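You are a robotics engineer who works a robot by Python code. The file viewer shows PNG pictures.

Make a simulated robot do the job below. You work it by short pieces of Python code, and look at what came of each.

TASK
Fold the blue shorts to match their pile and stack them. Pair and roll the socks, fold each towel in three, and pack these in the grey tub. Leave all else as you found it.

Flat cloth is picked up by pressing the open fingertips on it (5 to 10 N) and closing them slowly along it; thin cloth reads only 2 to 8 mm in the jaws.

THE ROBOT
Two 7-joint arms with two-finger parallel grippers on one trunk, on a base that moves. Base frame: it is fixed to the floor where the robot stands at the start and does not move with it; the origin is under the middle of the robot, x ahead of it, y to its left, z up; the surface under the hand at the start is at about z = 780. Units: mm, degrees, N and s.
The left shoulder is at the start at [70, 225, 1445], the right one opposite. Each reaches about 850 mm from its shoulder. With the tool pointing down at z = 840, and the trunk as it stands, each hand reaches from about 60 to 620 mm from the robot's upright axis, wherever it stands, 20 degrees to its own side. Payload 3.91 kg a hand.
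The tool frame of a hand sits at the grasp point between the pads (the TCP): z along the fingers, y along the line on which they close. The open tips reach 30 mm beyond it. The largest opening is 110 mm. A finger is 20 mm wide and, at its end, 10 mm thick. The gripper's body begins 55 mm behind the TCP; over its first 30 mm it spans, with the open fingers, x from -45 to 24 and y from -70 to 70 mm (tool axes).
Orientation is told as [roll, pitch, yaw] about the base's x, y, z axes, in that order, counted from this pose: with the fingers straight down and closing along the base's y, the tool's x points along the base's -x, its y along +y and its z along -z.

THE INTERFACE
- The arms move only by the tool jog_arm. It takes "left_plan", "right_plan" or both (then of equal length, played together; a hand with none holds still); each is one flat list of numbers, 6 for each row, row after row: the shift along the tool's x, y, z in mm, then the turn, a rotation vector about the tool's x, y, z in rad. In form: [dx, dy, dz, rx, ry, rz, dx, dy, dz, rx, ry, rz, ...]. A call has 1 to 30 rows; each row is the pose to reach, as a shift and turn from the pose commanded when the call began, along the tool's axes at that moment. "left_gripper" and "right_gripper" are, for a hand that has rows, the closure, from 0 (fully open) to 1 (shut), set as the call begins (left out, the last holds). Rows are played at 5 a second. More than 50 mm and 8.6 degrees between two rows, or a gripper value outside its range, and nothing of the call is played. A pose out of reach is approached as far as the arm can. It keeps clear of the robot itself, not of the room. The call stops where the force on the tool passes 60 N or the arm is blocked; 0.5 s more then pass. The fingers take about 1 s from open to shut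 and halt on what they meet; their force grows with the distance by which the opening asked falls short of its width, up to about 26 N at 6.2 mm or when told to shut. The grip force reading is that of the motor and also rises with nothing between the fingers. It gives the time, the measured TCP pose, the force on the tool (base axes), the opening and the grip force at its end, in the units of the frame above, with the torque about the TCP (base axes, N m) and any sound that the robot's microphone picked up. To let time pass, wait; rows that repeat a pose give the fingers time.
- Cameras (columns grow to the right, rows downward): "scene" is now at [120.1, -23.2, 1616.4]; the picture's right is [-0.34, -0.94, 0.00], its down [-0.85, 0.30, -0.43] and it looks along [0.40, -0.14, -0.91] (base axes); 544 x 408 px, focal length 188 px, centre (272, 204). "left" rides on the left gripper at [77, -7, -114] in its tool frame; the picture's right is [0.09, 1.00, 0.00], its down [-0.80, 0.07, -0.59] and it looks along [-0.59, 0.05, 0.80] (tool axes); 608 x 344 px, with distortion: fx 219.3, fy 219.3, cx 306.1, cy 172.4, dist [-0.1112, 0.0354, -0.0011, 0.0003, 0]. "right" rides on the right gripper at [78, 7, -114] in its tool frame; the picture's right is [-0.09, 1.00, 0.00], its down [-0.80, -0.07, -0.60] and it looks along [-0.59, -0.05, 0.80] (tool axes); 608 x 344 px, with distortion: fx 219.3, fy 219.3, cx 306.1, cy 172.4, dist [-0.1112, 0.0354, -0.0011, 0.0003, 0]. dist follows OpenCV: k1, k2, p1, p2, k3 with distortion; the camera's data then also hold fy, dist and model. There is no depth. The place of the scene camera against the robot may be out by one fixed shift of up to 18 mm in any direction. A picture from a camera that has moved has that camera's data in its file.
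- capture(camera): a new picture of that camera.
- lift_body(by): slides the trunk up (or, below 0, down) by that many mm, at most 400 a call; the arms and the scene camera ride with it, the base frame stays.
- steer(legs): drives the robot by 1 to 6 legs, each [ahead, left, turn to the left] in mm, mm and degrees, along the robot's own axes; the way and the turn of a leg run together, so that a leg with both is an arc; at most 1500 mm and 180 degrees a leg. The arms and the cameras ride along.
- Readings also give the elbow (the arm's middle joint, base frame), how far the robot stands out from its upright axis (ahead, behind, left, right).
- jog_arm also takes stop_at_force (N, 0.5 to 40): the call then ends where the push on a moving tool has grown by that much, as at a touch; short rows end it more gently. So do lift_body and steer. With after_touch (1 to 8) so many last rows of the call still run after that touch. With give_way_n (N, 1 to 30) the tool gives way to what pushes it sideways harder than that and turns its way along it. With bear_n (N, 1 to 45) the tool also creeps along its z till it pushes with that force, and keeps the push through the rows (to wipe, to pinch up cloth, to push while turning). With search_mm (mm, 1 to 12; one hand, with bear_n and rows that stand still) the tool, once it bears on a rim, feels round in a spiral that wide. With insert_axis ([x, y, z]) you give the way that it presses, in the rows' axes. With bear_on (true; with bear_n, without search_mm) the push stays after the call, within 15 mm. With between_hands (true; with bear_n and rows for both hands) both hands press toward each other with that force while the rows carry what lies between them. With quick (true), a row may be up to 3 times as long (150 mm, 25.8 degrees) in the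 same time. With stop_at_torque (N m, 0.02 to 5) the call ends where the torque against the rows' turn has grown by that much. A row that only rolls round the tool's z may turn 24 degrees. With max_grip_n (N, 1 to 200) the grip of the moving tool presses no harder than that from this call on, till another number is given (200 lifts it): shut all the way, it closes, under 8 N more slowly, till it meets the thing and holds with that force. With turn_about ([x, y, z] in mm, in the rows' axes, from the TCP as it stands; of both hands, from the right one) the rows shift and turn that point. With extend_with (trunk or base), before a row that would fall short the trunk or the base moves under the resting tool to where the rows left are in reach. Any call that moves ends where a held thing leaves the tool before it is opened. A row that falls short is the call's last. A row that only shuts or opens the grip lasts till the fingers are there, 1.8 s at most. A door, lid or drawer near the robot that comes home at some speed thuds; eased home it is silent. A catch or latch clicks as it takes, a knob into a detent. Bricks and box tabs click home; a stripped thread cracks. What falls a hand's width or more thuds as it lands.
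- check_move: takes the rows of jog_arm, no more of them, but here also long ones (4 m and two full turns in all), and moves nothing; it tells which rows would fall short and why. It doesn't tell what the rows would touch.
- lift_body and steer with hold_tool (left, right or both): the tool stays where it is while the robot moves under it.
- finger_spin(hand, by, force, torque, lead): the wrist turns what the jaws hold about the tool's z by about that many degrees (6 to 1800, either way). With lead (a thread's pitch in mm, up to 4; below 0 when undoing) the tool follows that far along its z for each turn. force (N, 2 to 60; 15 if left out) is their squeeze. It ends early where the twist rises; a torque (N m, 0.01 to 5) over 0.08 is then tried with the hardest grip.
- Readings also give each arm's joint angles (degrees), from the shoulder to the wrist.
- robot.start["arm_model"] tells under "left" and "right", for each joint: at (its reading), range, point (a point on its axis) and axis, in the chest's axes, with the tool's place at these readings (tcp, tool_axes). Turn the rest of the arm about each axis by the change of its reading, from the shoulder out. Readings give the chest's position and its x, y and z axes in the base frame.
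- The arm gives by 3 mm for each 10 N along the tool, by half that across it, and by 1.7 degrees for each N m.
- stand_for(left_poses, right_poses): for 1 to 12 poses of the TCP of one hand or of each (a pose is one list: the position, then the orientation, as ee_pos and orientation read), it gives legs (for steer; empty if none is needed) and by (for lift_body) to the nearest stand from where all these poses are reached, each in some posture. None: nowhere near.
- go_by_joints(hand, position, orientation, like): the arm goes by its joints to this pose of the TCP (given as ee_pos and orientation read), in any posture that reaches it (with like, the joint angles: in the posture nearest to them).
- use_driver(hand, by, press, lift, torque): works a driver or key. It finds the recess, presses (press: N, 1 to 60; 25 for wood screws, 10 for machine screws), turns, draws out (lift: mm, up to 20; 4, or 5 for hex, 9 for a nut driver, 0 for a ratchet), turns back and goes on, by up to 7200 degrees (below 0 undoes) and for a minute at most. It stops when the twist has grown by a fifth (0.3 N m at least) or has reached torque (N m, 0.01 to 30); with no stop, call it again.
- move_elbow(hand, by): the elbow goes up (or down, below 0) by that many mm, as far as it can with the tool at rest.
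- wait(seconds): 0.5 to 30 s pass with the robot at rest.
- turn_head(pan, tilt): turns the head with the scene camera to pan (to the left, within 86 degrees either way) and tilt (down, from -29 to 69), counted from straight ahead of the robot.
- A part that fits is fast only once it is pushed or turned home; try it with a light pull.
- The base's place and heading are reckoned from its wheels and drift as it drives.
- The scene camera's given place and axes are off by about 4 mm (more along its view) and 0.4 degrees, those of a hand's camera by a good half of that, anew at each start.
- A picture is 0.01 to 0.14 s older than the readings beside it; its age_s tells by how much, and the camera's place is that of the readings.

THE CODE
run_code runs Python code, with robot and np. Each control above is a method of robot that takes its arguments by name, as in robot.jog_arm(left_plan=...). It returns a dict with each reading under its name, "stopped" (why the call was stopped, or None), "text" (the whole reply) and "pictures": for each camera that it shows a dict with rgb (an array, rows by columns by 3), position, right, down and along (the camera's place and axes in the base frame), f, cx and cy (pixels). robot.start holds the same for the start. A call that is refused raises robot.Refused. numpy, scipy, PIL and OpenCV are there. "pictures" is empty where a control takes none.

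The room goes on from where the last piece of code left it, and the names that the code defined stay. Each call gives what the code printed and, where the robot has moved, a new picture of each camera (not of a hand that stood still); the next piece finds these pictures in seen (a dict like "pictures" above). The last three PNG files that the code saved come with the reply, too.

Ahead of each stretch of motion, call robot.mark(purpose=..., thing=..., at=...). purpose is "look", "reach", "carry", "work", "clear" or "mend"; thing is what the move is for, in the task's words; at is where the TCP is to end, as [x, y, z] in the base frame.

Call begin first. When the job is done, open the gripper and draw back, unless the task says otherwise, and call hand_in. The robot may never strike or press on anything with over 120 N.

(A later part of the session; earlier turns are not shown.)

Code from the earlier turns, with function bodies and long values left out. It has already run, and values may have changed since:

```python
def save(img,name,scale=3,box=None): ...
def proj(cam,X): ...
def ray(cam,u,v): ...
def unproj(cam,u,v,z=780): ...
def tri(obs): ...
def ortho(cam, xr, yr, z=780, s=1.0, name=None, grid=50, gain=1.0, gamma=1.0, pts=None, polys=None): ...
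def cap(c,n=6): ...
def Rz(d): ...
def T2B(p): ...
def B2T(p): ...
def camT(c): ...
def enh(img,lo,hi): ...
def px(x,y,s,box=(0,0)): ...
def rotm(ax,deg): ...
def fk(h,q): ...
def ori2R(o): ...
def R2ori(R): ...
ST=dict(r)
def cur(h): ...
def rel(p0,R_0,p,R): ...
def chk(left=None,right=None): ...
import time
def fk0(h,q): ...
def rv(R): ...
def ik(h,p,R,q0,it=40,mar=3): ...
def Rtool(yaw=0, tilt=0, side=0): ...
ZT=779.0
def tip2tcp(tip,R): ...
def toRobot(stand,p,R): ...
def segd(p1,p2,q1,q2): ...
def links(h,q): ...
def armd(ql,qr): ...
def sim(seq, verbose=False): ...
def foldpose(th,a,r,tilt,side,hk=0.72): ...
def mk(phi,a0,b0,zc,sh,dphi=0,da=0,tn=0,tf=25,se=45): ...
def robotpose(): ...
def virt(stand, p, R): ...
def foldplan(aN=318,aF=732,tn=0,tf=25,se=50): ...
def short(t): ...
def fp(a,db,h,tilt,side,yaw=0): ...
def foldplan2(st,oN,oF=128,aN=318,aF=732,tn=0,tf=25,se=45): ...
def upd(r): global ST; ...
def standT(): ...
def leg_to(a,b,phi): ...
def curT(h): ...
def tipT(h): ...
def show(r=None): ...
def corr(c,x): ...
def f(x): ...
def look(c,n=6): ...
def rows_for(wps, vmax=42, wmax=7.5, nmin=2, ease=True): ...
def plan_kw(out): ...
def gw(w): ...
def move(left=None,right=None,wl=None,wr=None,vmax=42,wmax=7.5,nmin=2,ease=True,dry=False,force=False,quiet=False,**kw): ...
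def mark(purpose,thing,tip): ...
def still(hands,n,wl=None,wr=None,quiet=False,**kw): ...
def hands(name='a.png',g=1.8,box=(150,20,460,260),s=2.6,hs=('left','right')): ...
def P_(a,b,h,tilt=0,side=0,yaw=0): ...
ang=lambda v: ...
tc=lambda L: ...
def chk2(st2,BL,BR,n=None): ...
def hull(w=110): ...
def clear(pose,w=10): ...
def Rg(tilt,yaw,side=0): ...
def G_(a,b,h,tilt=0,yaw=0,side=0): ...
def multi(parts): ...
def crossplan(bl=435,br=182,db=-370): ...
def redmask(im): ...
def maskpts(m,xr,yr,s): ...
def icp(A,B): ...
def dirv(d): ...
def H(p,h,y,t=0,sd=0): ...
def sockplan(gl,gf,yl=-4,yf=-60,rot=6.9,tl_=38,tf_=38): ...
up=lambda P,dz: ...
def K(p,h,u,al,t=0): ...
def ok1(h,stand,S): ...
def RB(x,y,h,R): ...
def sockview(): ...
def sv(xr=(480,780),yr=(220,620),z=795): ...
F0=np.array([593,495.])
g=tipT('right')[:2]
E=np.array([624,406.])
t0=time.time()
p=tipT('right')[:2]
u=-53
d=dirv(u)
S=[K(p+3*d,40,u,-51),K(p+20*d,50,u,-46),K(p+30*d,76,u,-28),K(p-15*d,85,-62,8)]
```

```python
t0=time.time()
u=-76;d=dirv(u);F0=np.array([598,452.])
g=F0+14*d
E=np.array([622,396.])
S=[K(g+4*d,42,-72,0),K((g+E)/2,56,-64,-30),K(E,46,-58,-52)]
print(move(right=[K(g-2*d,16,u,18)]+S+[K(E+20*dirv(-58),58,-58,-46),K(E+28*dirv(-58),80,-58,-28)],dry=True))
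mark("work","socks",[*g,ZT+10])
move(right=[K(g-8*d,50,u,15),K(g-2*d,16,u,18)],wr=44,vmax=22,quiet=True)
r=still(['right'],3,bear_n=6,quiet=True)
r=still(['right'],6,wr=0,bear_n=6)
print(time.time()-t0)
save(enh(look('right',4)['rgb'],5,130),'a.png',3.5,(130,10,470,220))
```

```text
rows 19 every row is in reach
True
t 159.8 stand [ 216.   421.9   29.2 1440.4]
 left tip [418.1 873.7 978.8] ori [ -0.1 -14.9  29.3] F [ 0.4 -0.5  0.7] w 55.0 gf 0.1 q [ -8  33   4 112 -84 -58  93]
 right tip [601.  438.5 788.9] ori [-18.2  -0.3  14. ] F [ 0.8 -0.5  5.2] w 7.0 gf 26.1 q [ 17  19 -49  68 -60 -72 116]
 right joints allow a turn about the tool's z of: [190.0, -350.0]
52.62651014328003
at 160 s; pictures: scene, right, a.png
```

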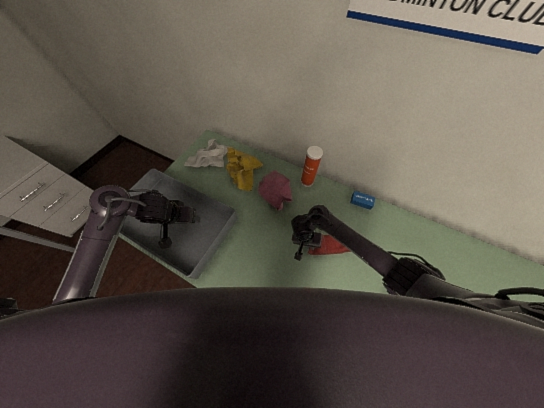

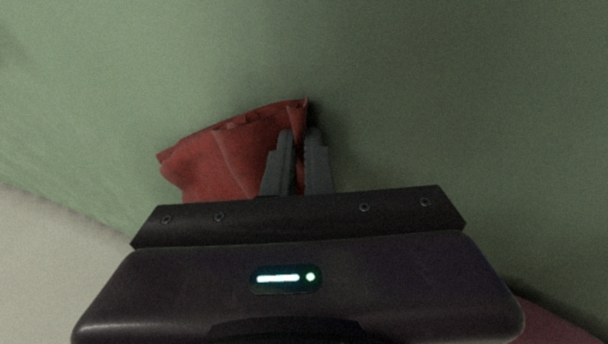

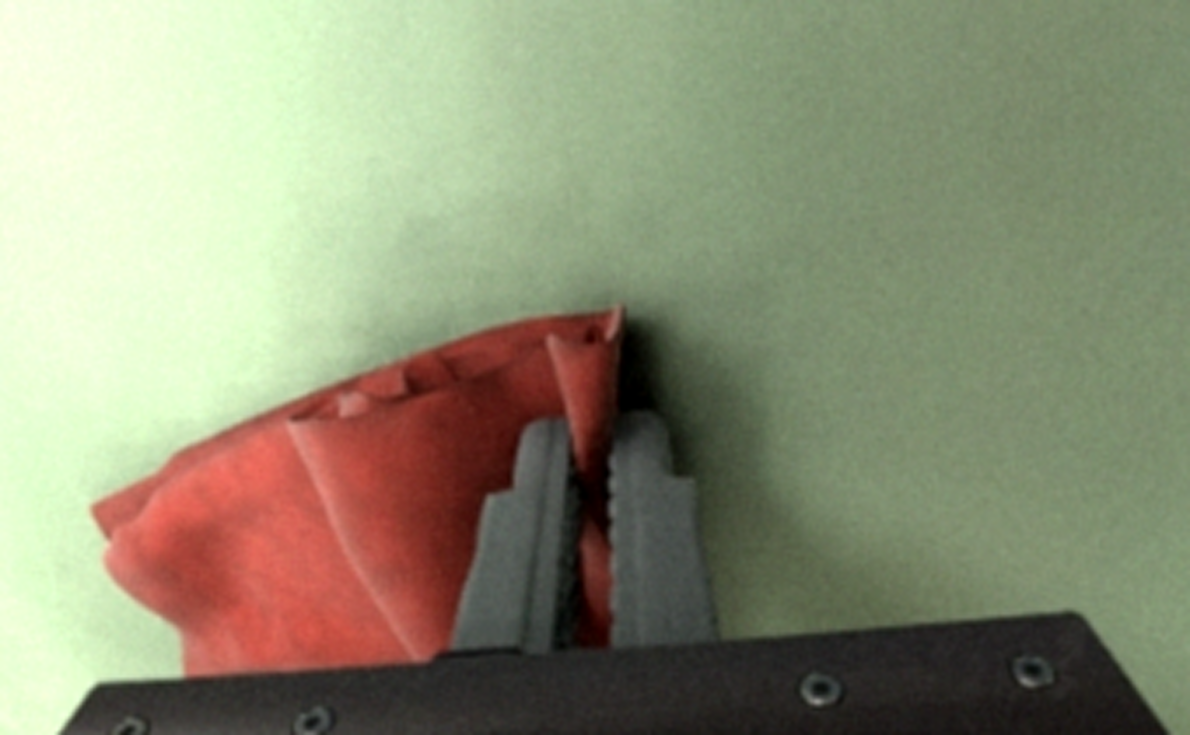

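```python
t0=time.time()
g=tipT('right')[:2];E=g+66*dirv(-58)
S=[K(g+4*d,44,-72,0),K((g+E)/2,60,-64,-30),K(E,48,-58,-52)]
mark("work","socks",S[-1][0])
move(right=S,vmax=20)
save(enh(look('right',3)['rgb'],5,130),'b.png',3.5,(130,10,470,220))
_=ortho(look('scene',3),(480,780),(220,620),805,2.5,'o0.png',25,1.8,1.0,pts=[tipT('right')])
print(time.time()-t0)
```

```text
t 163.2 stand [ 216.   421.9   29.2 1440.9]
 left tip [418.5 872.7 979.2] ori [ -0.1 -14.9  29.2] F [-1.6  0.4  0.2] w 55.0 gf 0.1 q [ -9  33   4 112 -84 -58  93]
 right tip [636.3 382.  824.6] ori [52.1  0.3 32.3] F [ 1.8  0.9 -0.4] w 6.4 gf 25.7 q [ 22  38 -47  39 -72  25  58]
 right joints allow a turn about the tool's z of: [130.0, -310.0]
71.06883478164673
at 164 s; pictures: scene, right, b.png, o0.png
```

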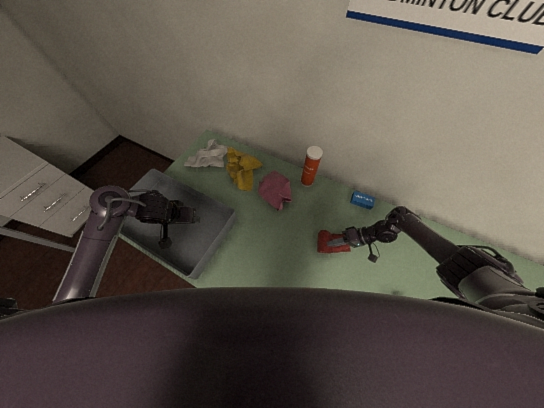

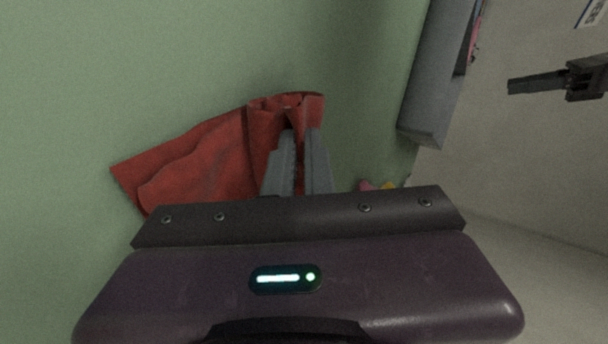

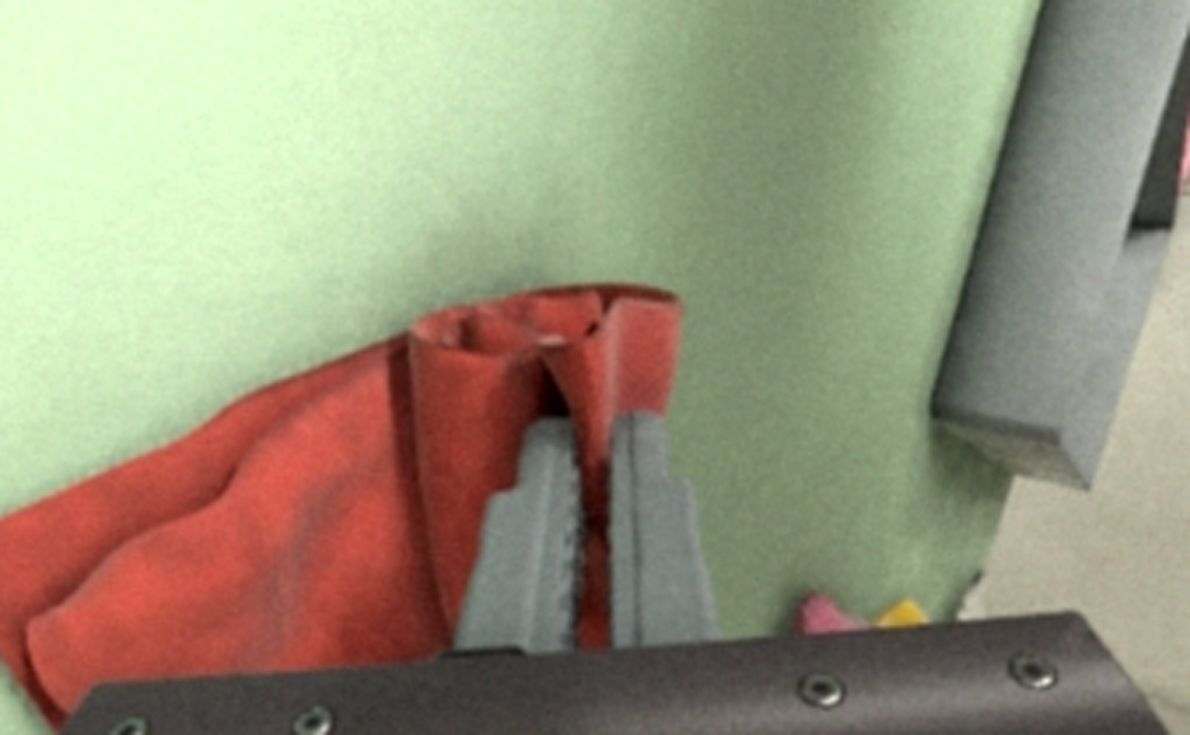

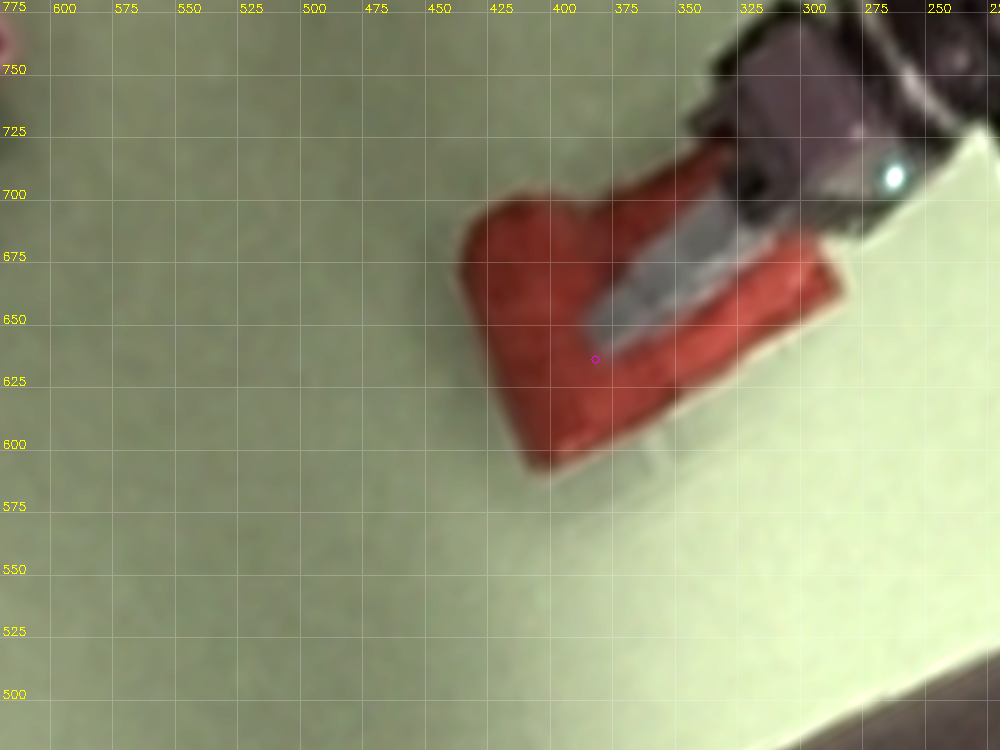

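```python
t0=time.time()
p=tipT('right')[:2];u=-60;d=dirv(u)
move(right=[K(p+12*dirv(-70),43,u,-51)],vmax=10,quiet=True)
p=tipT('right')[:2]
S=[K(p+3*d,47,u,-50),K(p+18*d,57,u,-44),K(p+26*d,82,u,-26),K(p-22*d,92,-64,8)]
mark("work","socks",S[-1][0])
move(right=S,wr=30,vmax=20)
print(time.time()-t0)
sv(z=806)
```

```text
t 168.2 stand [ 216.   421.9   29.2 1440.9]
 left tip [418.3 872.7 979.2] ori [ -0.1 -14.9  29.2] F [-1.  -0.9 -0.4] w 55.0 gf 0.1 q [ -9  33   4 112 -84 -58  93]
 right tip [628.9 389.7 871. ] ori [-7.7  0.  25.7] F [ 2.6 -0.   0. ] w 30.4 gf 0.1 q [ 15  38 -45  93 -78 -57 120]
 right joints allow a turn about the tool's z of: [240.0, -330.0]
41.950984477996826
at 168 s; pictures: scene, right, o1.png, o0.png, a.png
```

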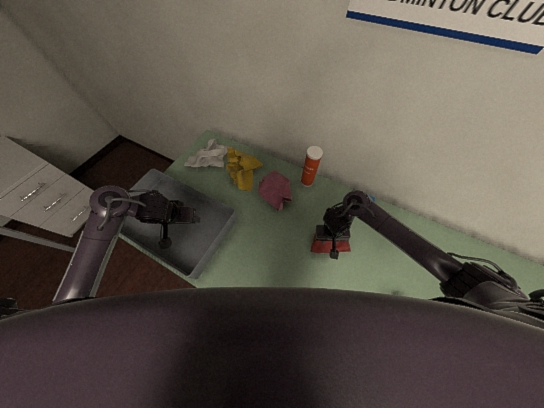

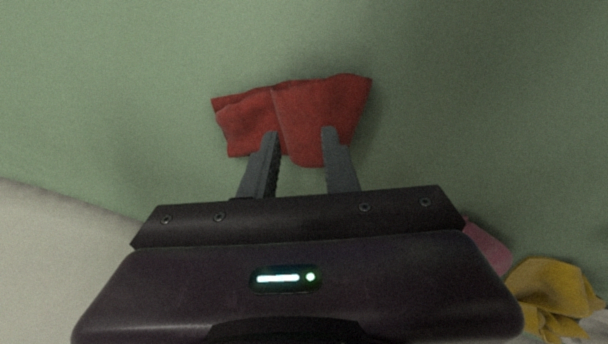

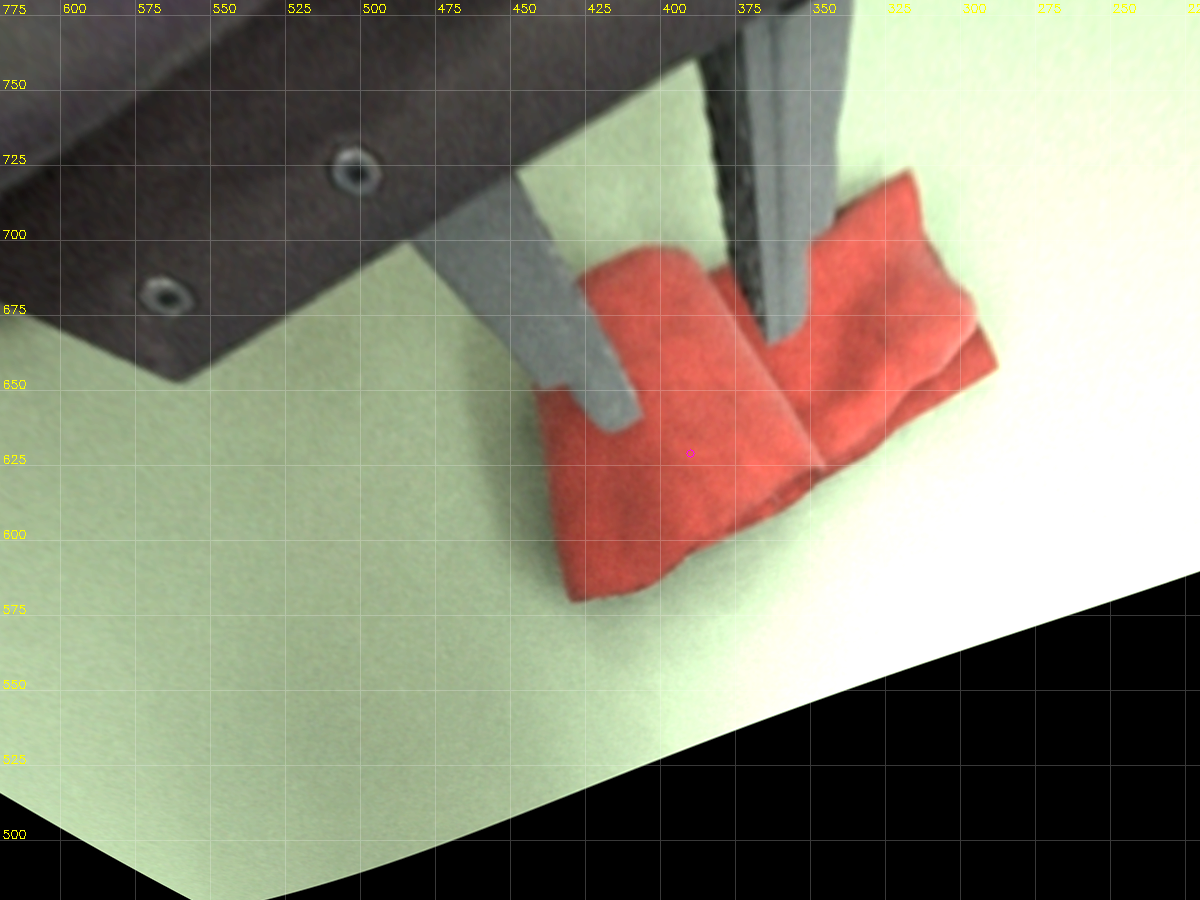

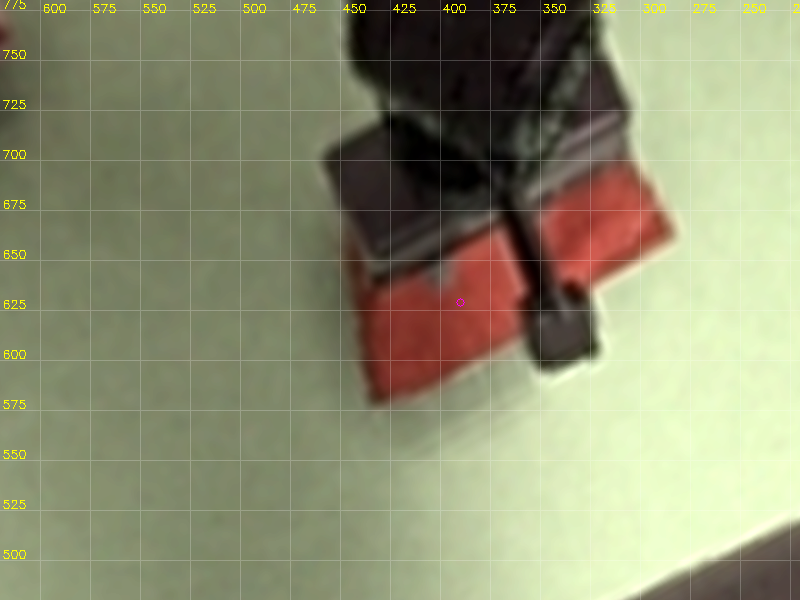

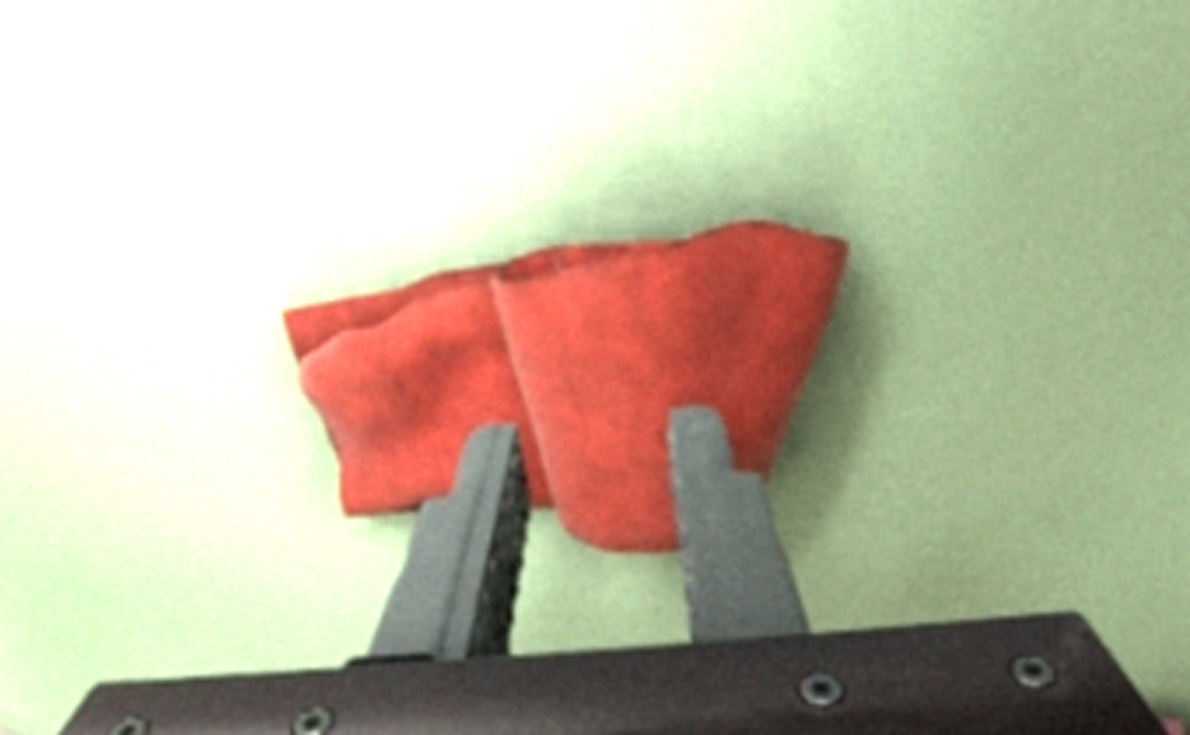

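```python
u=-72;d=dirv(u);F0=np.array([626,438.])
g=F0+15*d
def lastflip(g,adv=104,ue=-62,ae=-50):
    E=g+adv*dirv(-62)
    return [K(g+6*d,50,-70,0),K(g+(E-g)*0.5,70,(ue-70)/2,-28),K(E,48,ue,ae)],[K(E+3*dirv(ue),51,ue,ae+1),K(E+18*dirv(ue),61,ue,ae+6),K(E+24*dirv(ue),86,ue,ae+24)]
for ue,ae in [(-62,-50),(-66,-45),(-70,-42)]:
    A_,B_=lastflip(g,ue=ue,ae=ae)
    move(right=[K(g-8*d,55,u,15),K(g-2*d,16,u,18)]+A_+B_,dry=True)
```

```text
rows 19 every row is in reach
rows 17 every row is in reach
rows 17 every row is in reach
at 168 s; pictures: scene
```

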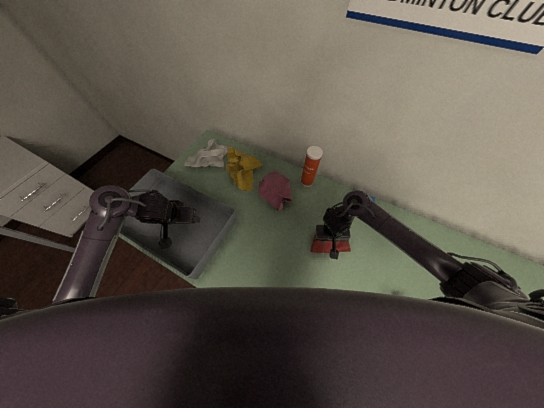

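```python
t0=time.time()
g=F0+18*d
mark("work","socks",[*g,ZT+10])
move(right=[K(g-10*d,55,u,15),K(g-2*d,18,u,18)],wr=50,vmax=22,quiet=True)
r=still(['right'],3,bear_n=6,quiet=True)
r=still(['right'],6,wr=0,bear_n=6)
save(enh(look('right',2)['rgb'],5,130),'a.png',3,(130,10,470,220))
g=tipT('right')[:2];A_,B_=lastflip(g,adv=98)
mark("work","socks",A_[-1][0])
if ST['right_grip_width']>4:
    move(right=A_,vmax=20)
save(enh(look('right',3)['rgb'],5,130),'b.png',3,(130,10,470,220))
_=ortho(look('scene',3),(480,780),(220,620),805,2.5,'o0.png',25,1.8,1.0,pts=[tipT('right')])
print(time.time()-t0)
```

```text
t 174.4 stand [ 216.   421.9   29.2 1441. ]
 left tip [418.1 873.5 978.8] ori [ -0.1 -14.9  29.2] F [ 1.5 -1.7 -0.4] w 55.0 gf 0.0 q [ -9  33   4 111 -84 -58  93]
 right tip [631.6 420.4 789.8] ori [-18.2   0.1  18.3] F [ 0.8 -0.1  6.2] w 7.3 gf 17.2 q [ 23  23 -57  66 -63 -64 117]
 right joints allow a turn about the tool's z of: [200.0, -340.0]
t 178.2 stand [ 216.   421.9   29.2 1441.6]
 left tip [418.3 872.4 979.3] ori [ -0.1 -14.9  29.3] F [ 1.9 -0.9 -0.1] w 55.0 gf 0.0 q [ -9  33   5 112 -84 -58  93]
 right tip [678.5 332.8 825.4] ori [49.9 -0.3 27.8] F [-0.4 -0.8  0. ] w 7.0 gf 16.5 q [ 29  42 -62  33 -66  39  62]
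 right joints allow a turn about the tool's z of: [120.0, -320.0]
164.0899097919464
at 181 s; pictures: scene, right, a.png, b.png, o0.png
```

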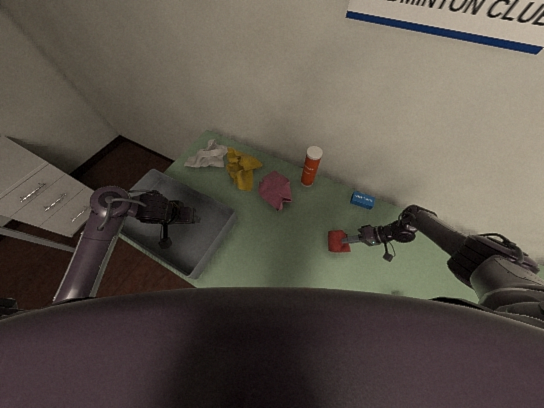

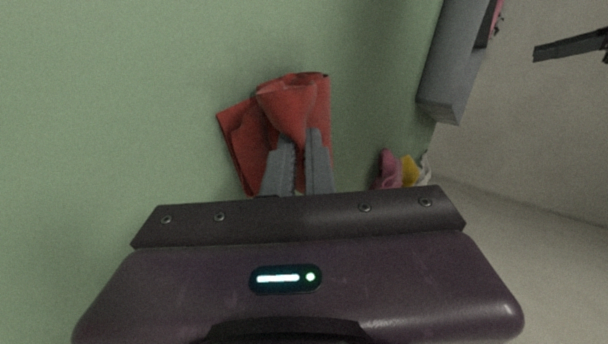

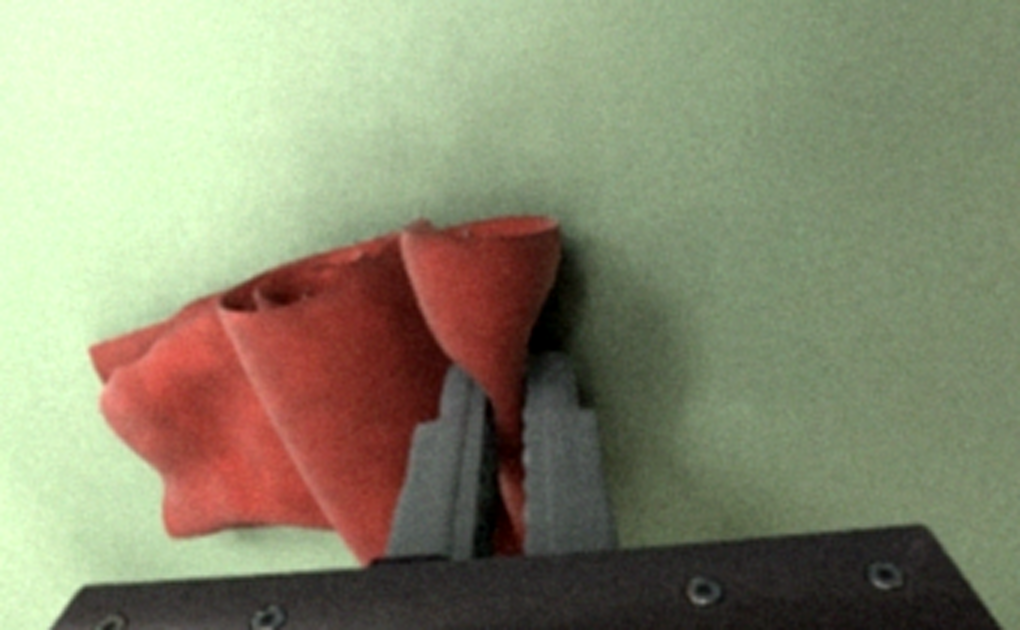

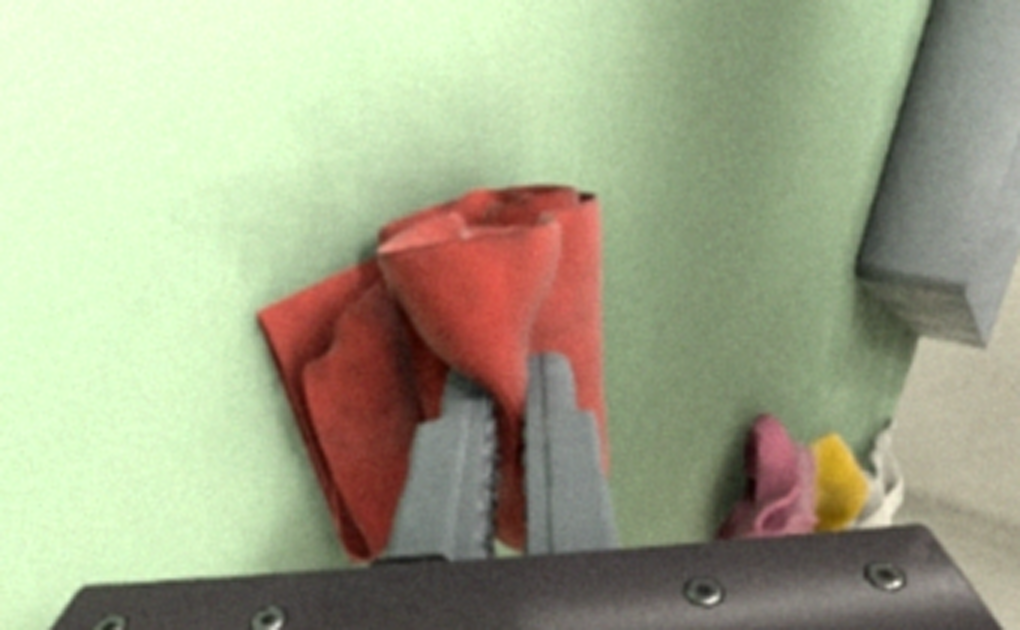

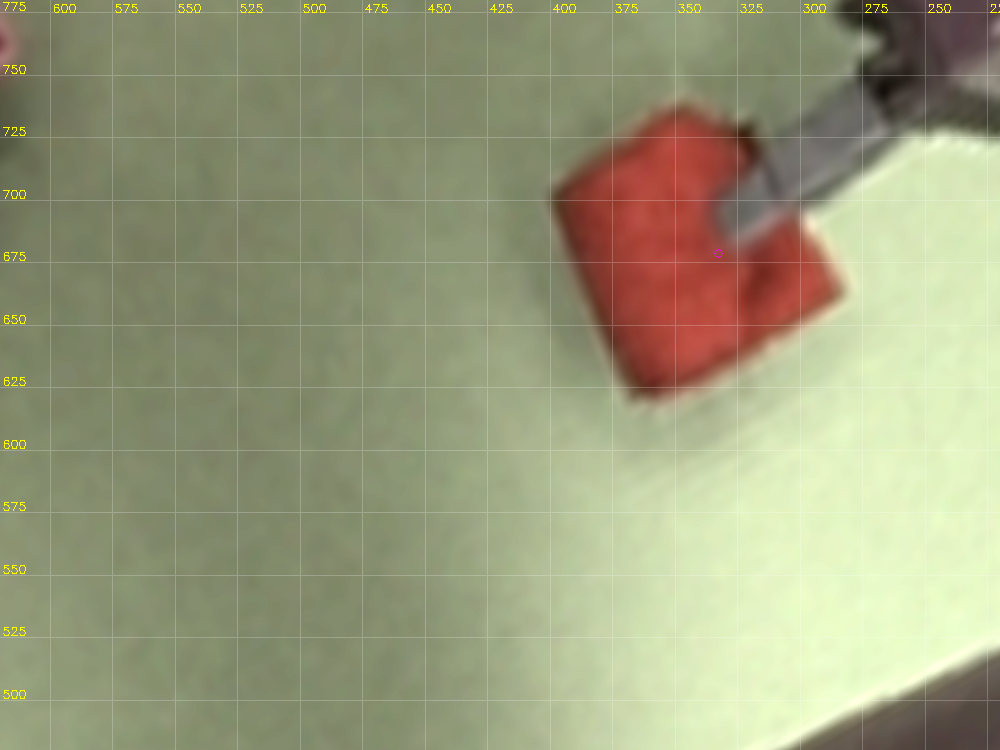

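```python
t0=time.time()
p=tipT('right')[:2];u=-64;d=dirv(u)
E=p+16*dirv(-70)
S0_=[K(E,38,u,-47)]
S=[K(E+3*d,42,u,-46),K(E+17*d,52,u,-40),K(E+22*d,80,u,-22),K(E-35*d,100,-66,2)]
print(move(right=S0_+S,dry=True))
move(right=S0_,vmax=10,quiet=True)
mark("clear","socks",S[-1][0])
move(right=S,wr=30,vmax=20)
print(time.time()-t0)
sv(z=806)
```

```text
rows 9 every row is in reach
True
t 184.5 stand [ 216.   421.9   29.2 1441.6]
 left tip [418.6 872.8 979.1] ori [ -0.1 -14.9  29.2] F [-1.9 -2.1  0.1] w 55.0 gf 0.0 q [ -9  33   4 112 -84 -58  93]
 right tip [667.4 349.9 878.6] ori [-1.8  0.  24.2] F [ 2.6  0.3 -2. ] w 29.9 gf 0.0 q [ 17  51 -47  94 -68 -40 114]
 right joints allow a turn about the tool's z of: [240.0, -300.0]
54.70494723320007
at 185 s; pictures: scene, right, o1.png, o0.png, a.png
```

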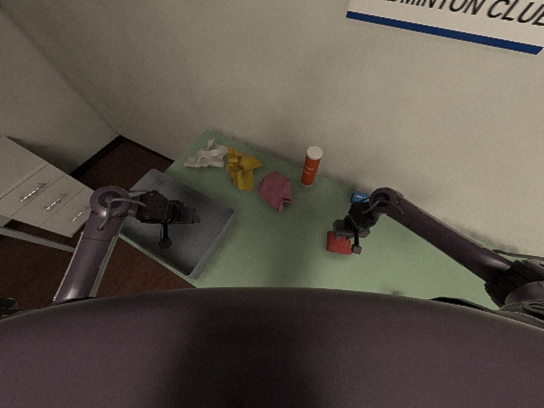

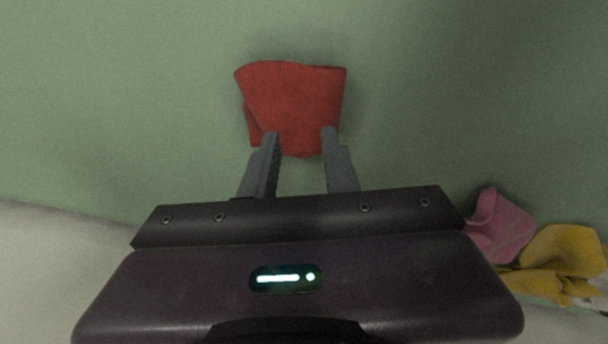

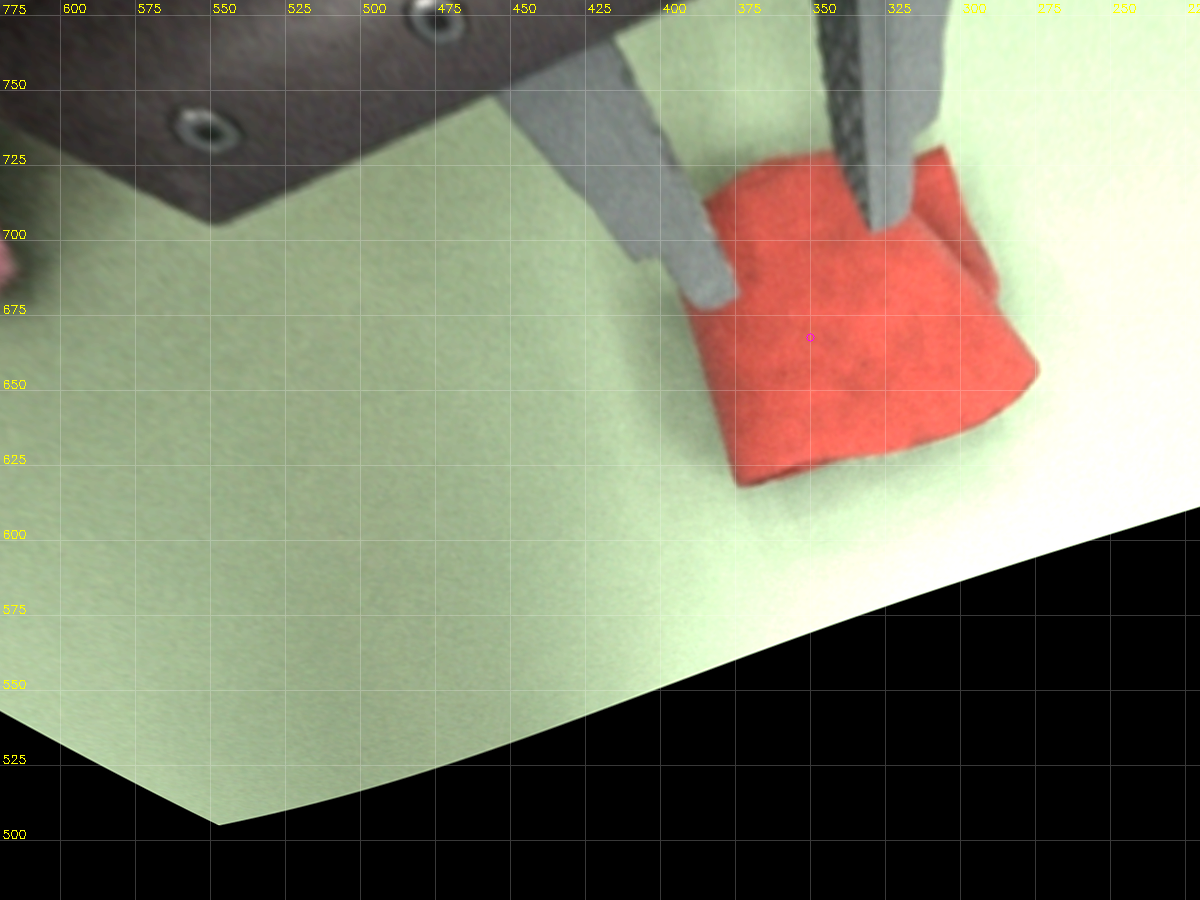

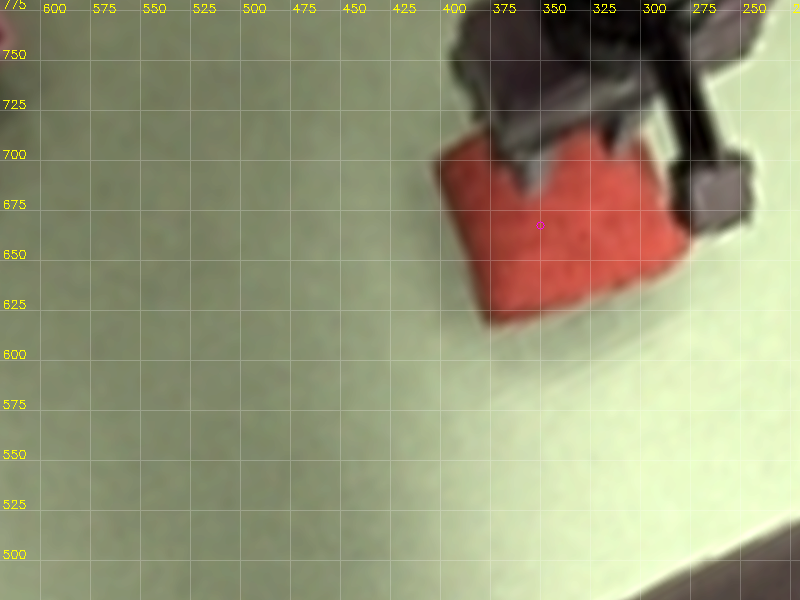

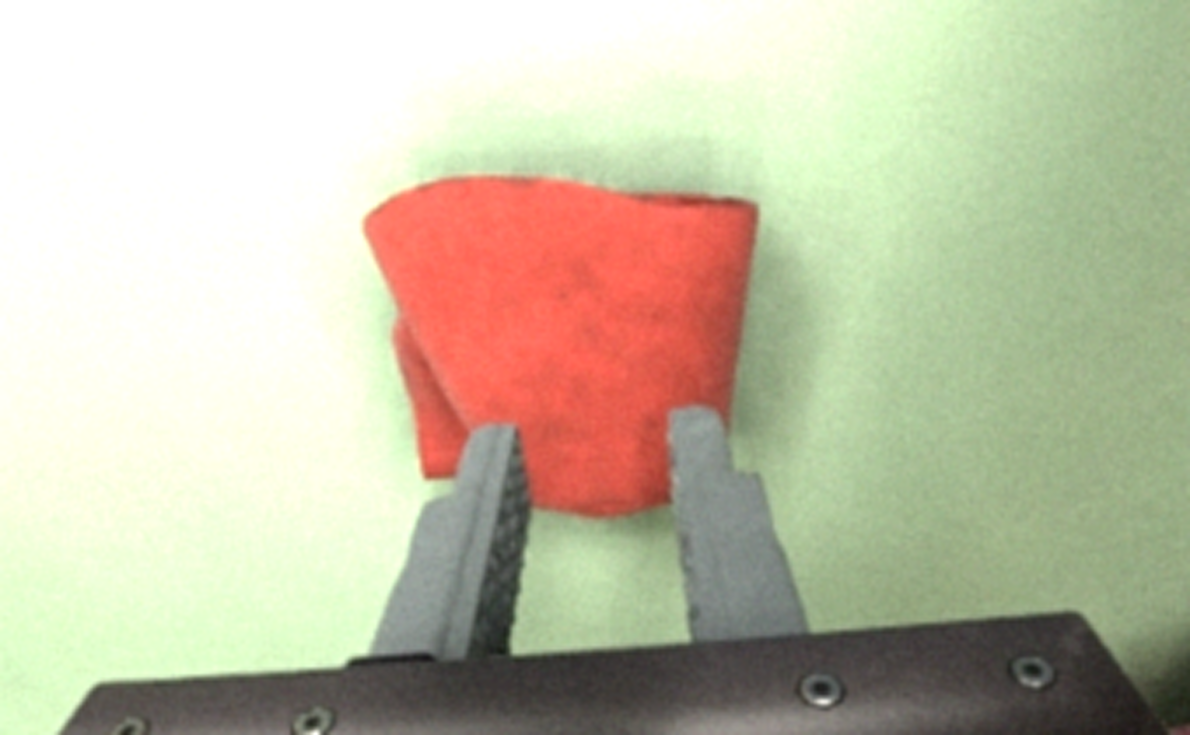

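```python
S11=look('scene',10)
_=ortho(S11,(620,1020),(550,1350),795,2,'o0.png',50,1.7,1.0)
save(enh(look('right',8)['rgb'],5,150),'a.png',8,(450,170,608,320))
```

```text
at 185 s; pictures: o0.png, a.png
```

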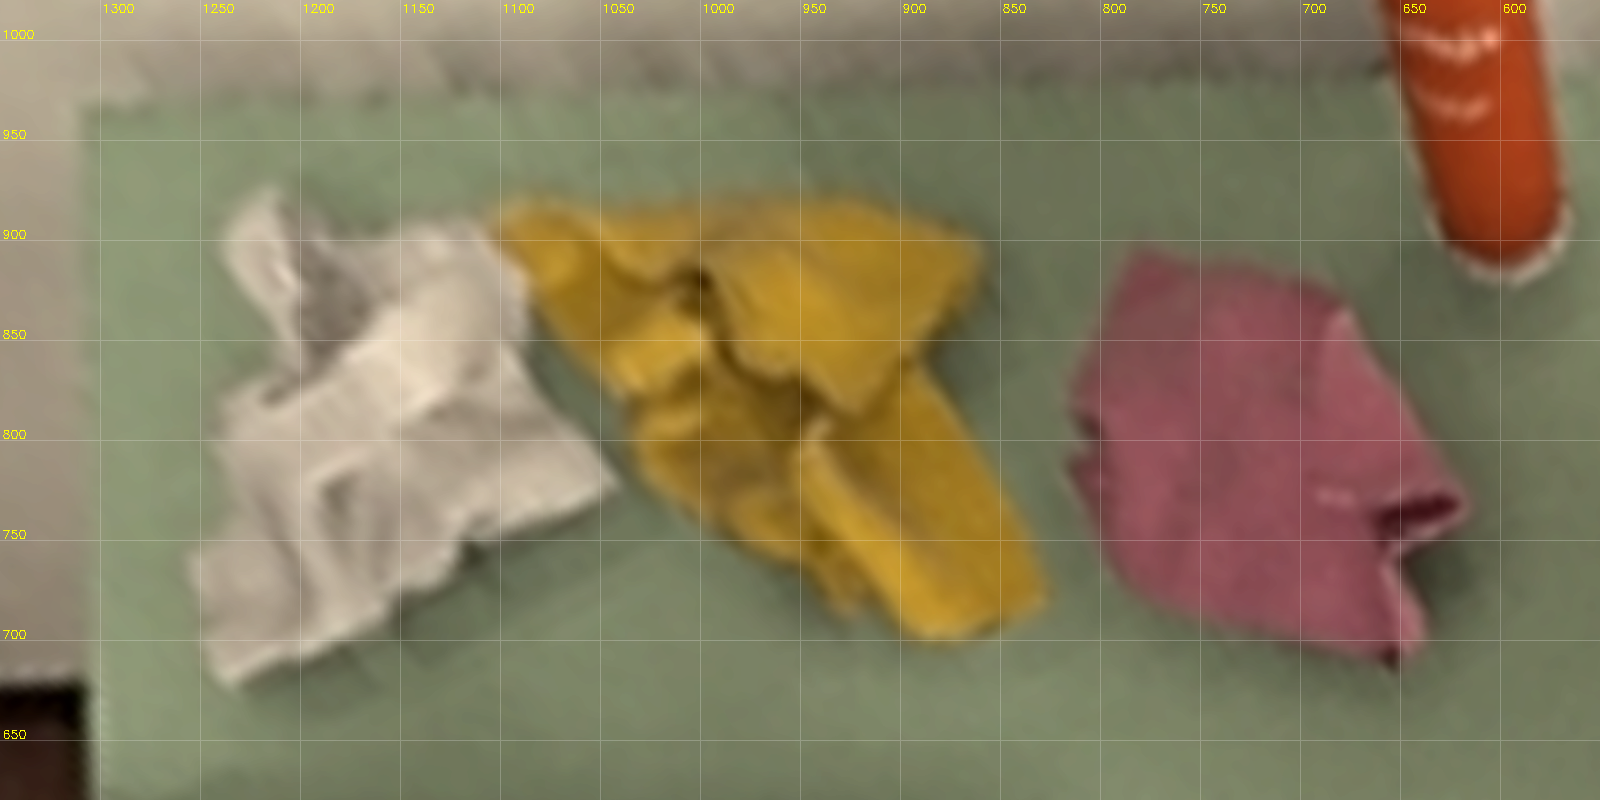

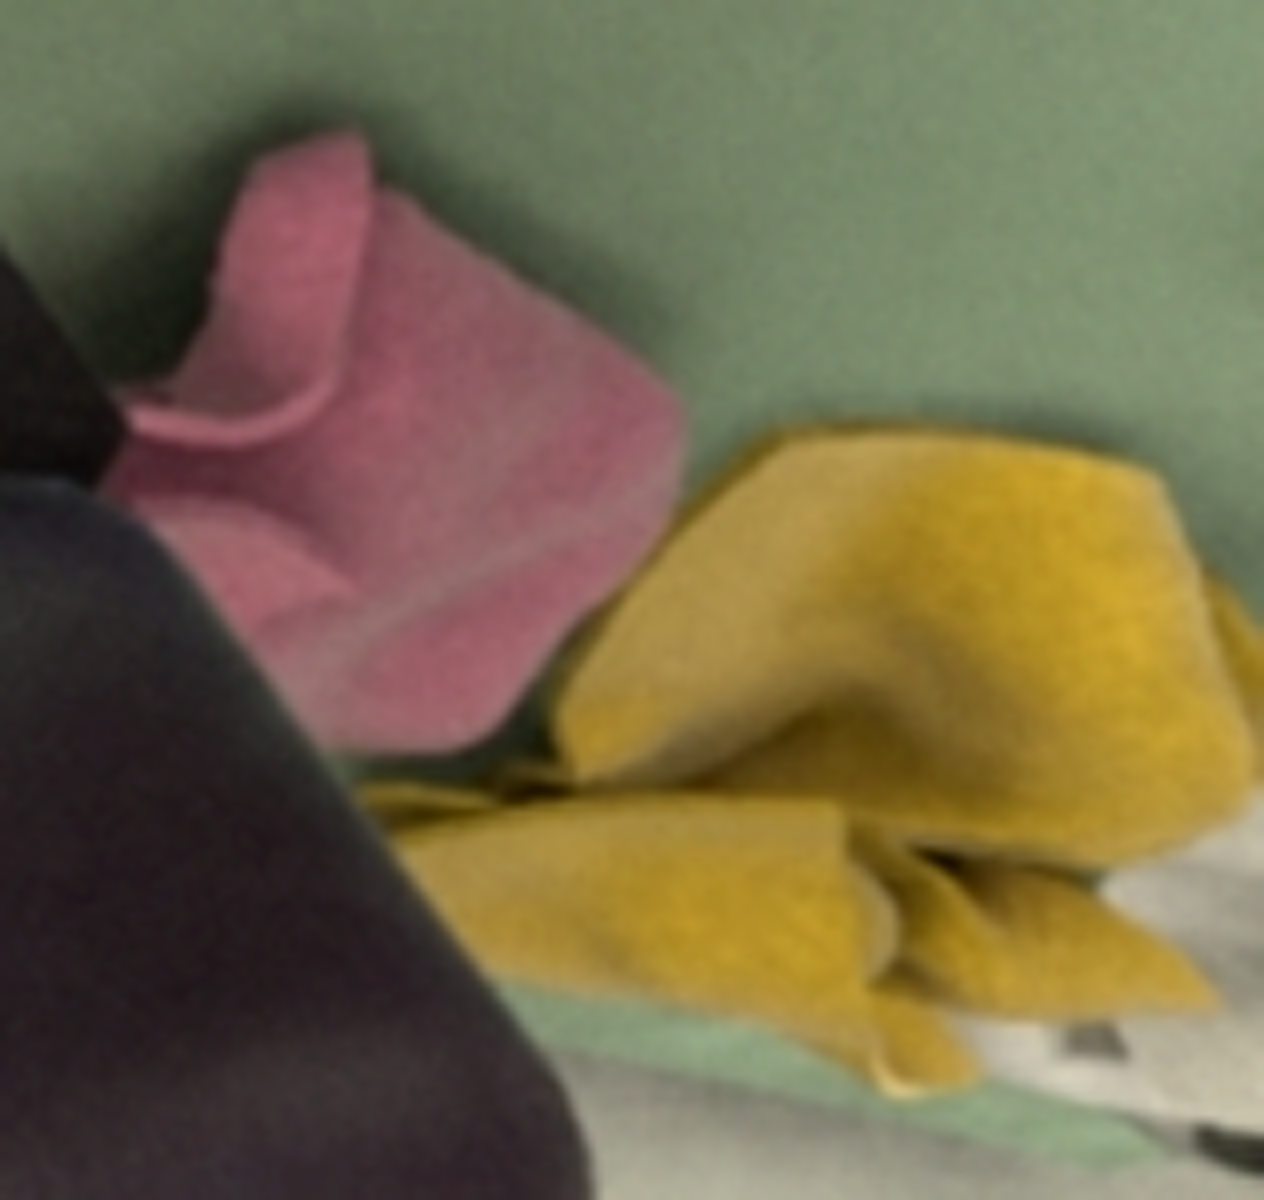

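```python
mark("reach","pink towel",[800,720,ZT+130])
r=upd(robot.steer(legs=[leg_to(210,600,0)]));show(r)
move(left=[H([790,715],125,0,10)],right=[H([590,400],120,10,10)],wl=50,wr=50)
L12=look('left',8);S12=look('scene',6)
_=ortho(L12,(640,960),(560,900),795,3.5,'o0.png',25,1.9,1.0)
save(enh(L12['rgb'],5,150),'a.png',4,(130,0,470,220))
```

```text
t 186.5 stand [ 2.0590e+02  5.9730e+02 -2.0000e-01  1.4416e+03]
 left tip [607.7 892.1 979.7] ori [ -0.  -14.9  -0.1] F [ 0.8  0.5 -0.2] w 55.0 gf 0.0 q [ -9  33   4 112 -84 -58  93]
 right tip [569.  314.1 878.6] ori [-1.6  0.  -5.1] F [ 0.7  0.8 -1.4] w 29.9 gf 0.0 q [ 17  51 -47  94 -68 -40 114]
t 189.1 stand [ 2.0590e+02  5.9790e+02 -2.0000e-01  1.4412e+03]
 left tip [791.  716.5 903.5] ori [ -0.1 -10.3   0.1] F [-0.3  0.   0.3] w 49.9 gf 0.1 q [ 36  12 -36  56 -54 -60  80]
 right tip [590.4 401.1 899. ] ori [-0.3 -9.8 10.1] F [ 1.7 -0.5 -1.6] w 49.9 gf 0.0 q [ 18  48 -52 103 -59 -48 102]
 left joints allow a turn about the tool's z of: [330.0, -180.0] | right joints allow a turn about the tool's z of: [210.0, -310.0]
at 189 s; pictures: scene, right, left, o0.png, a.png
```

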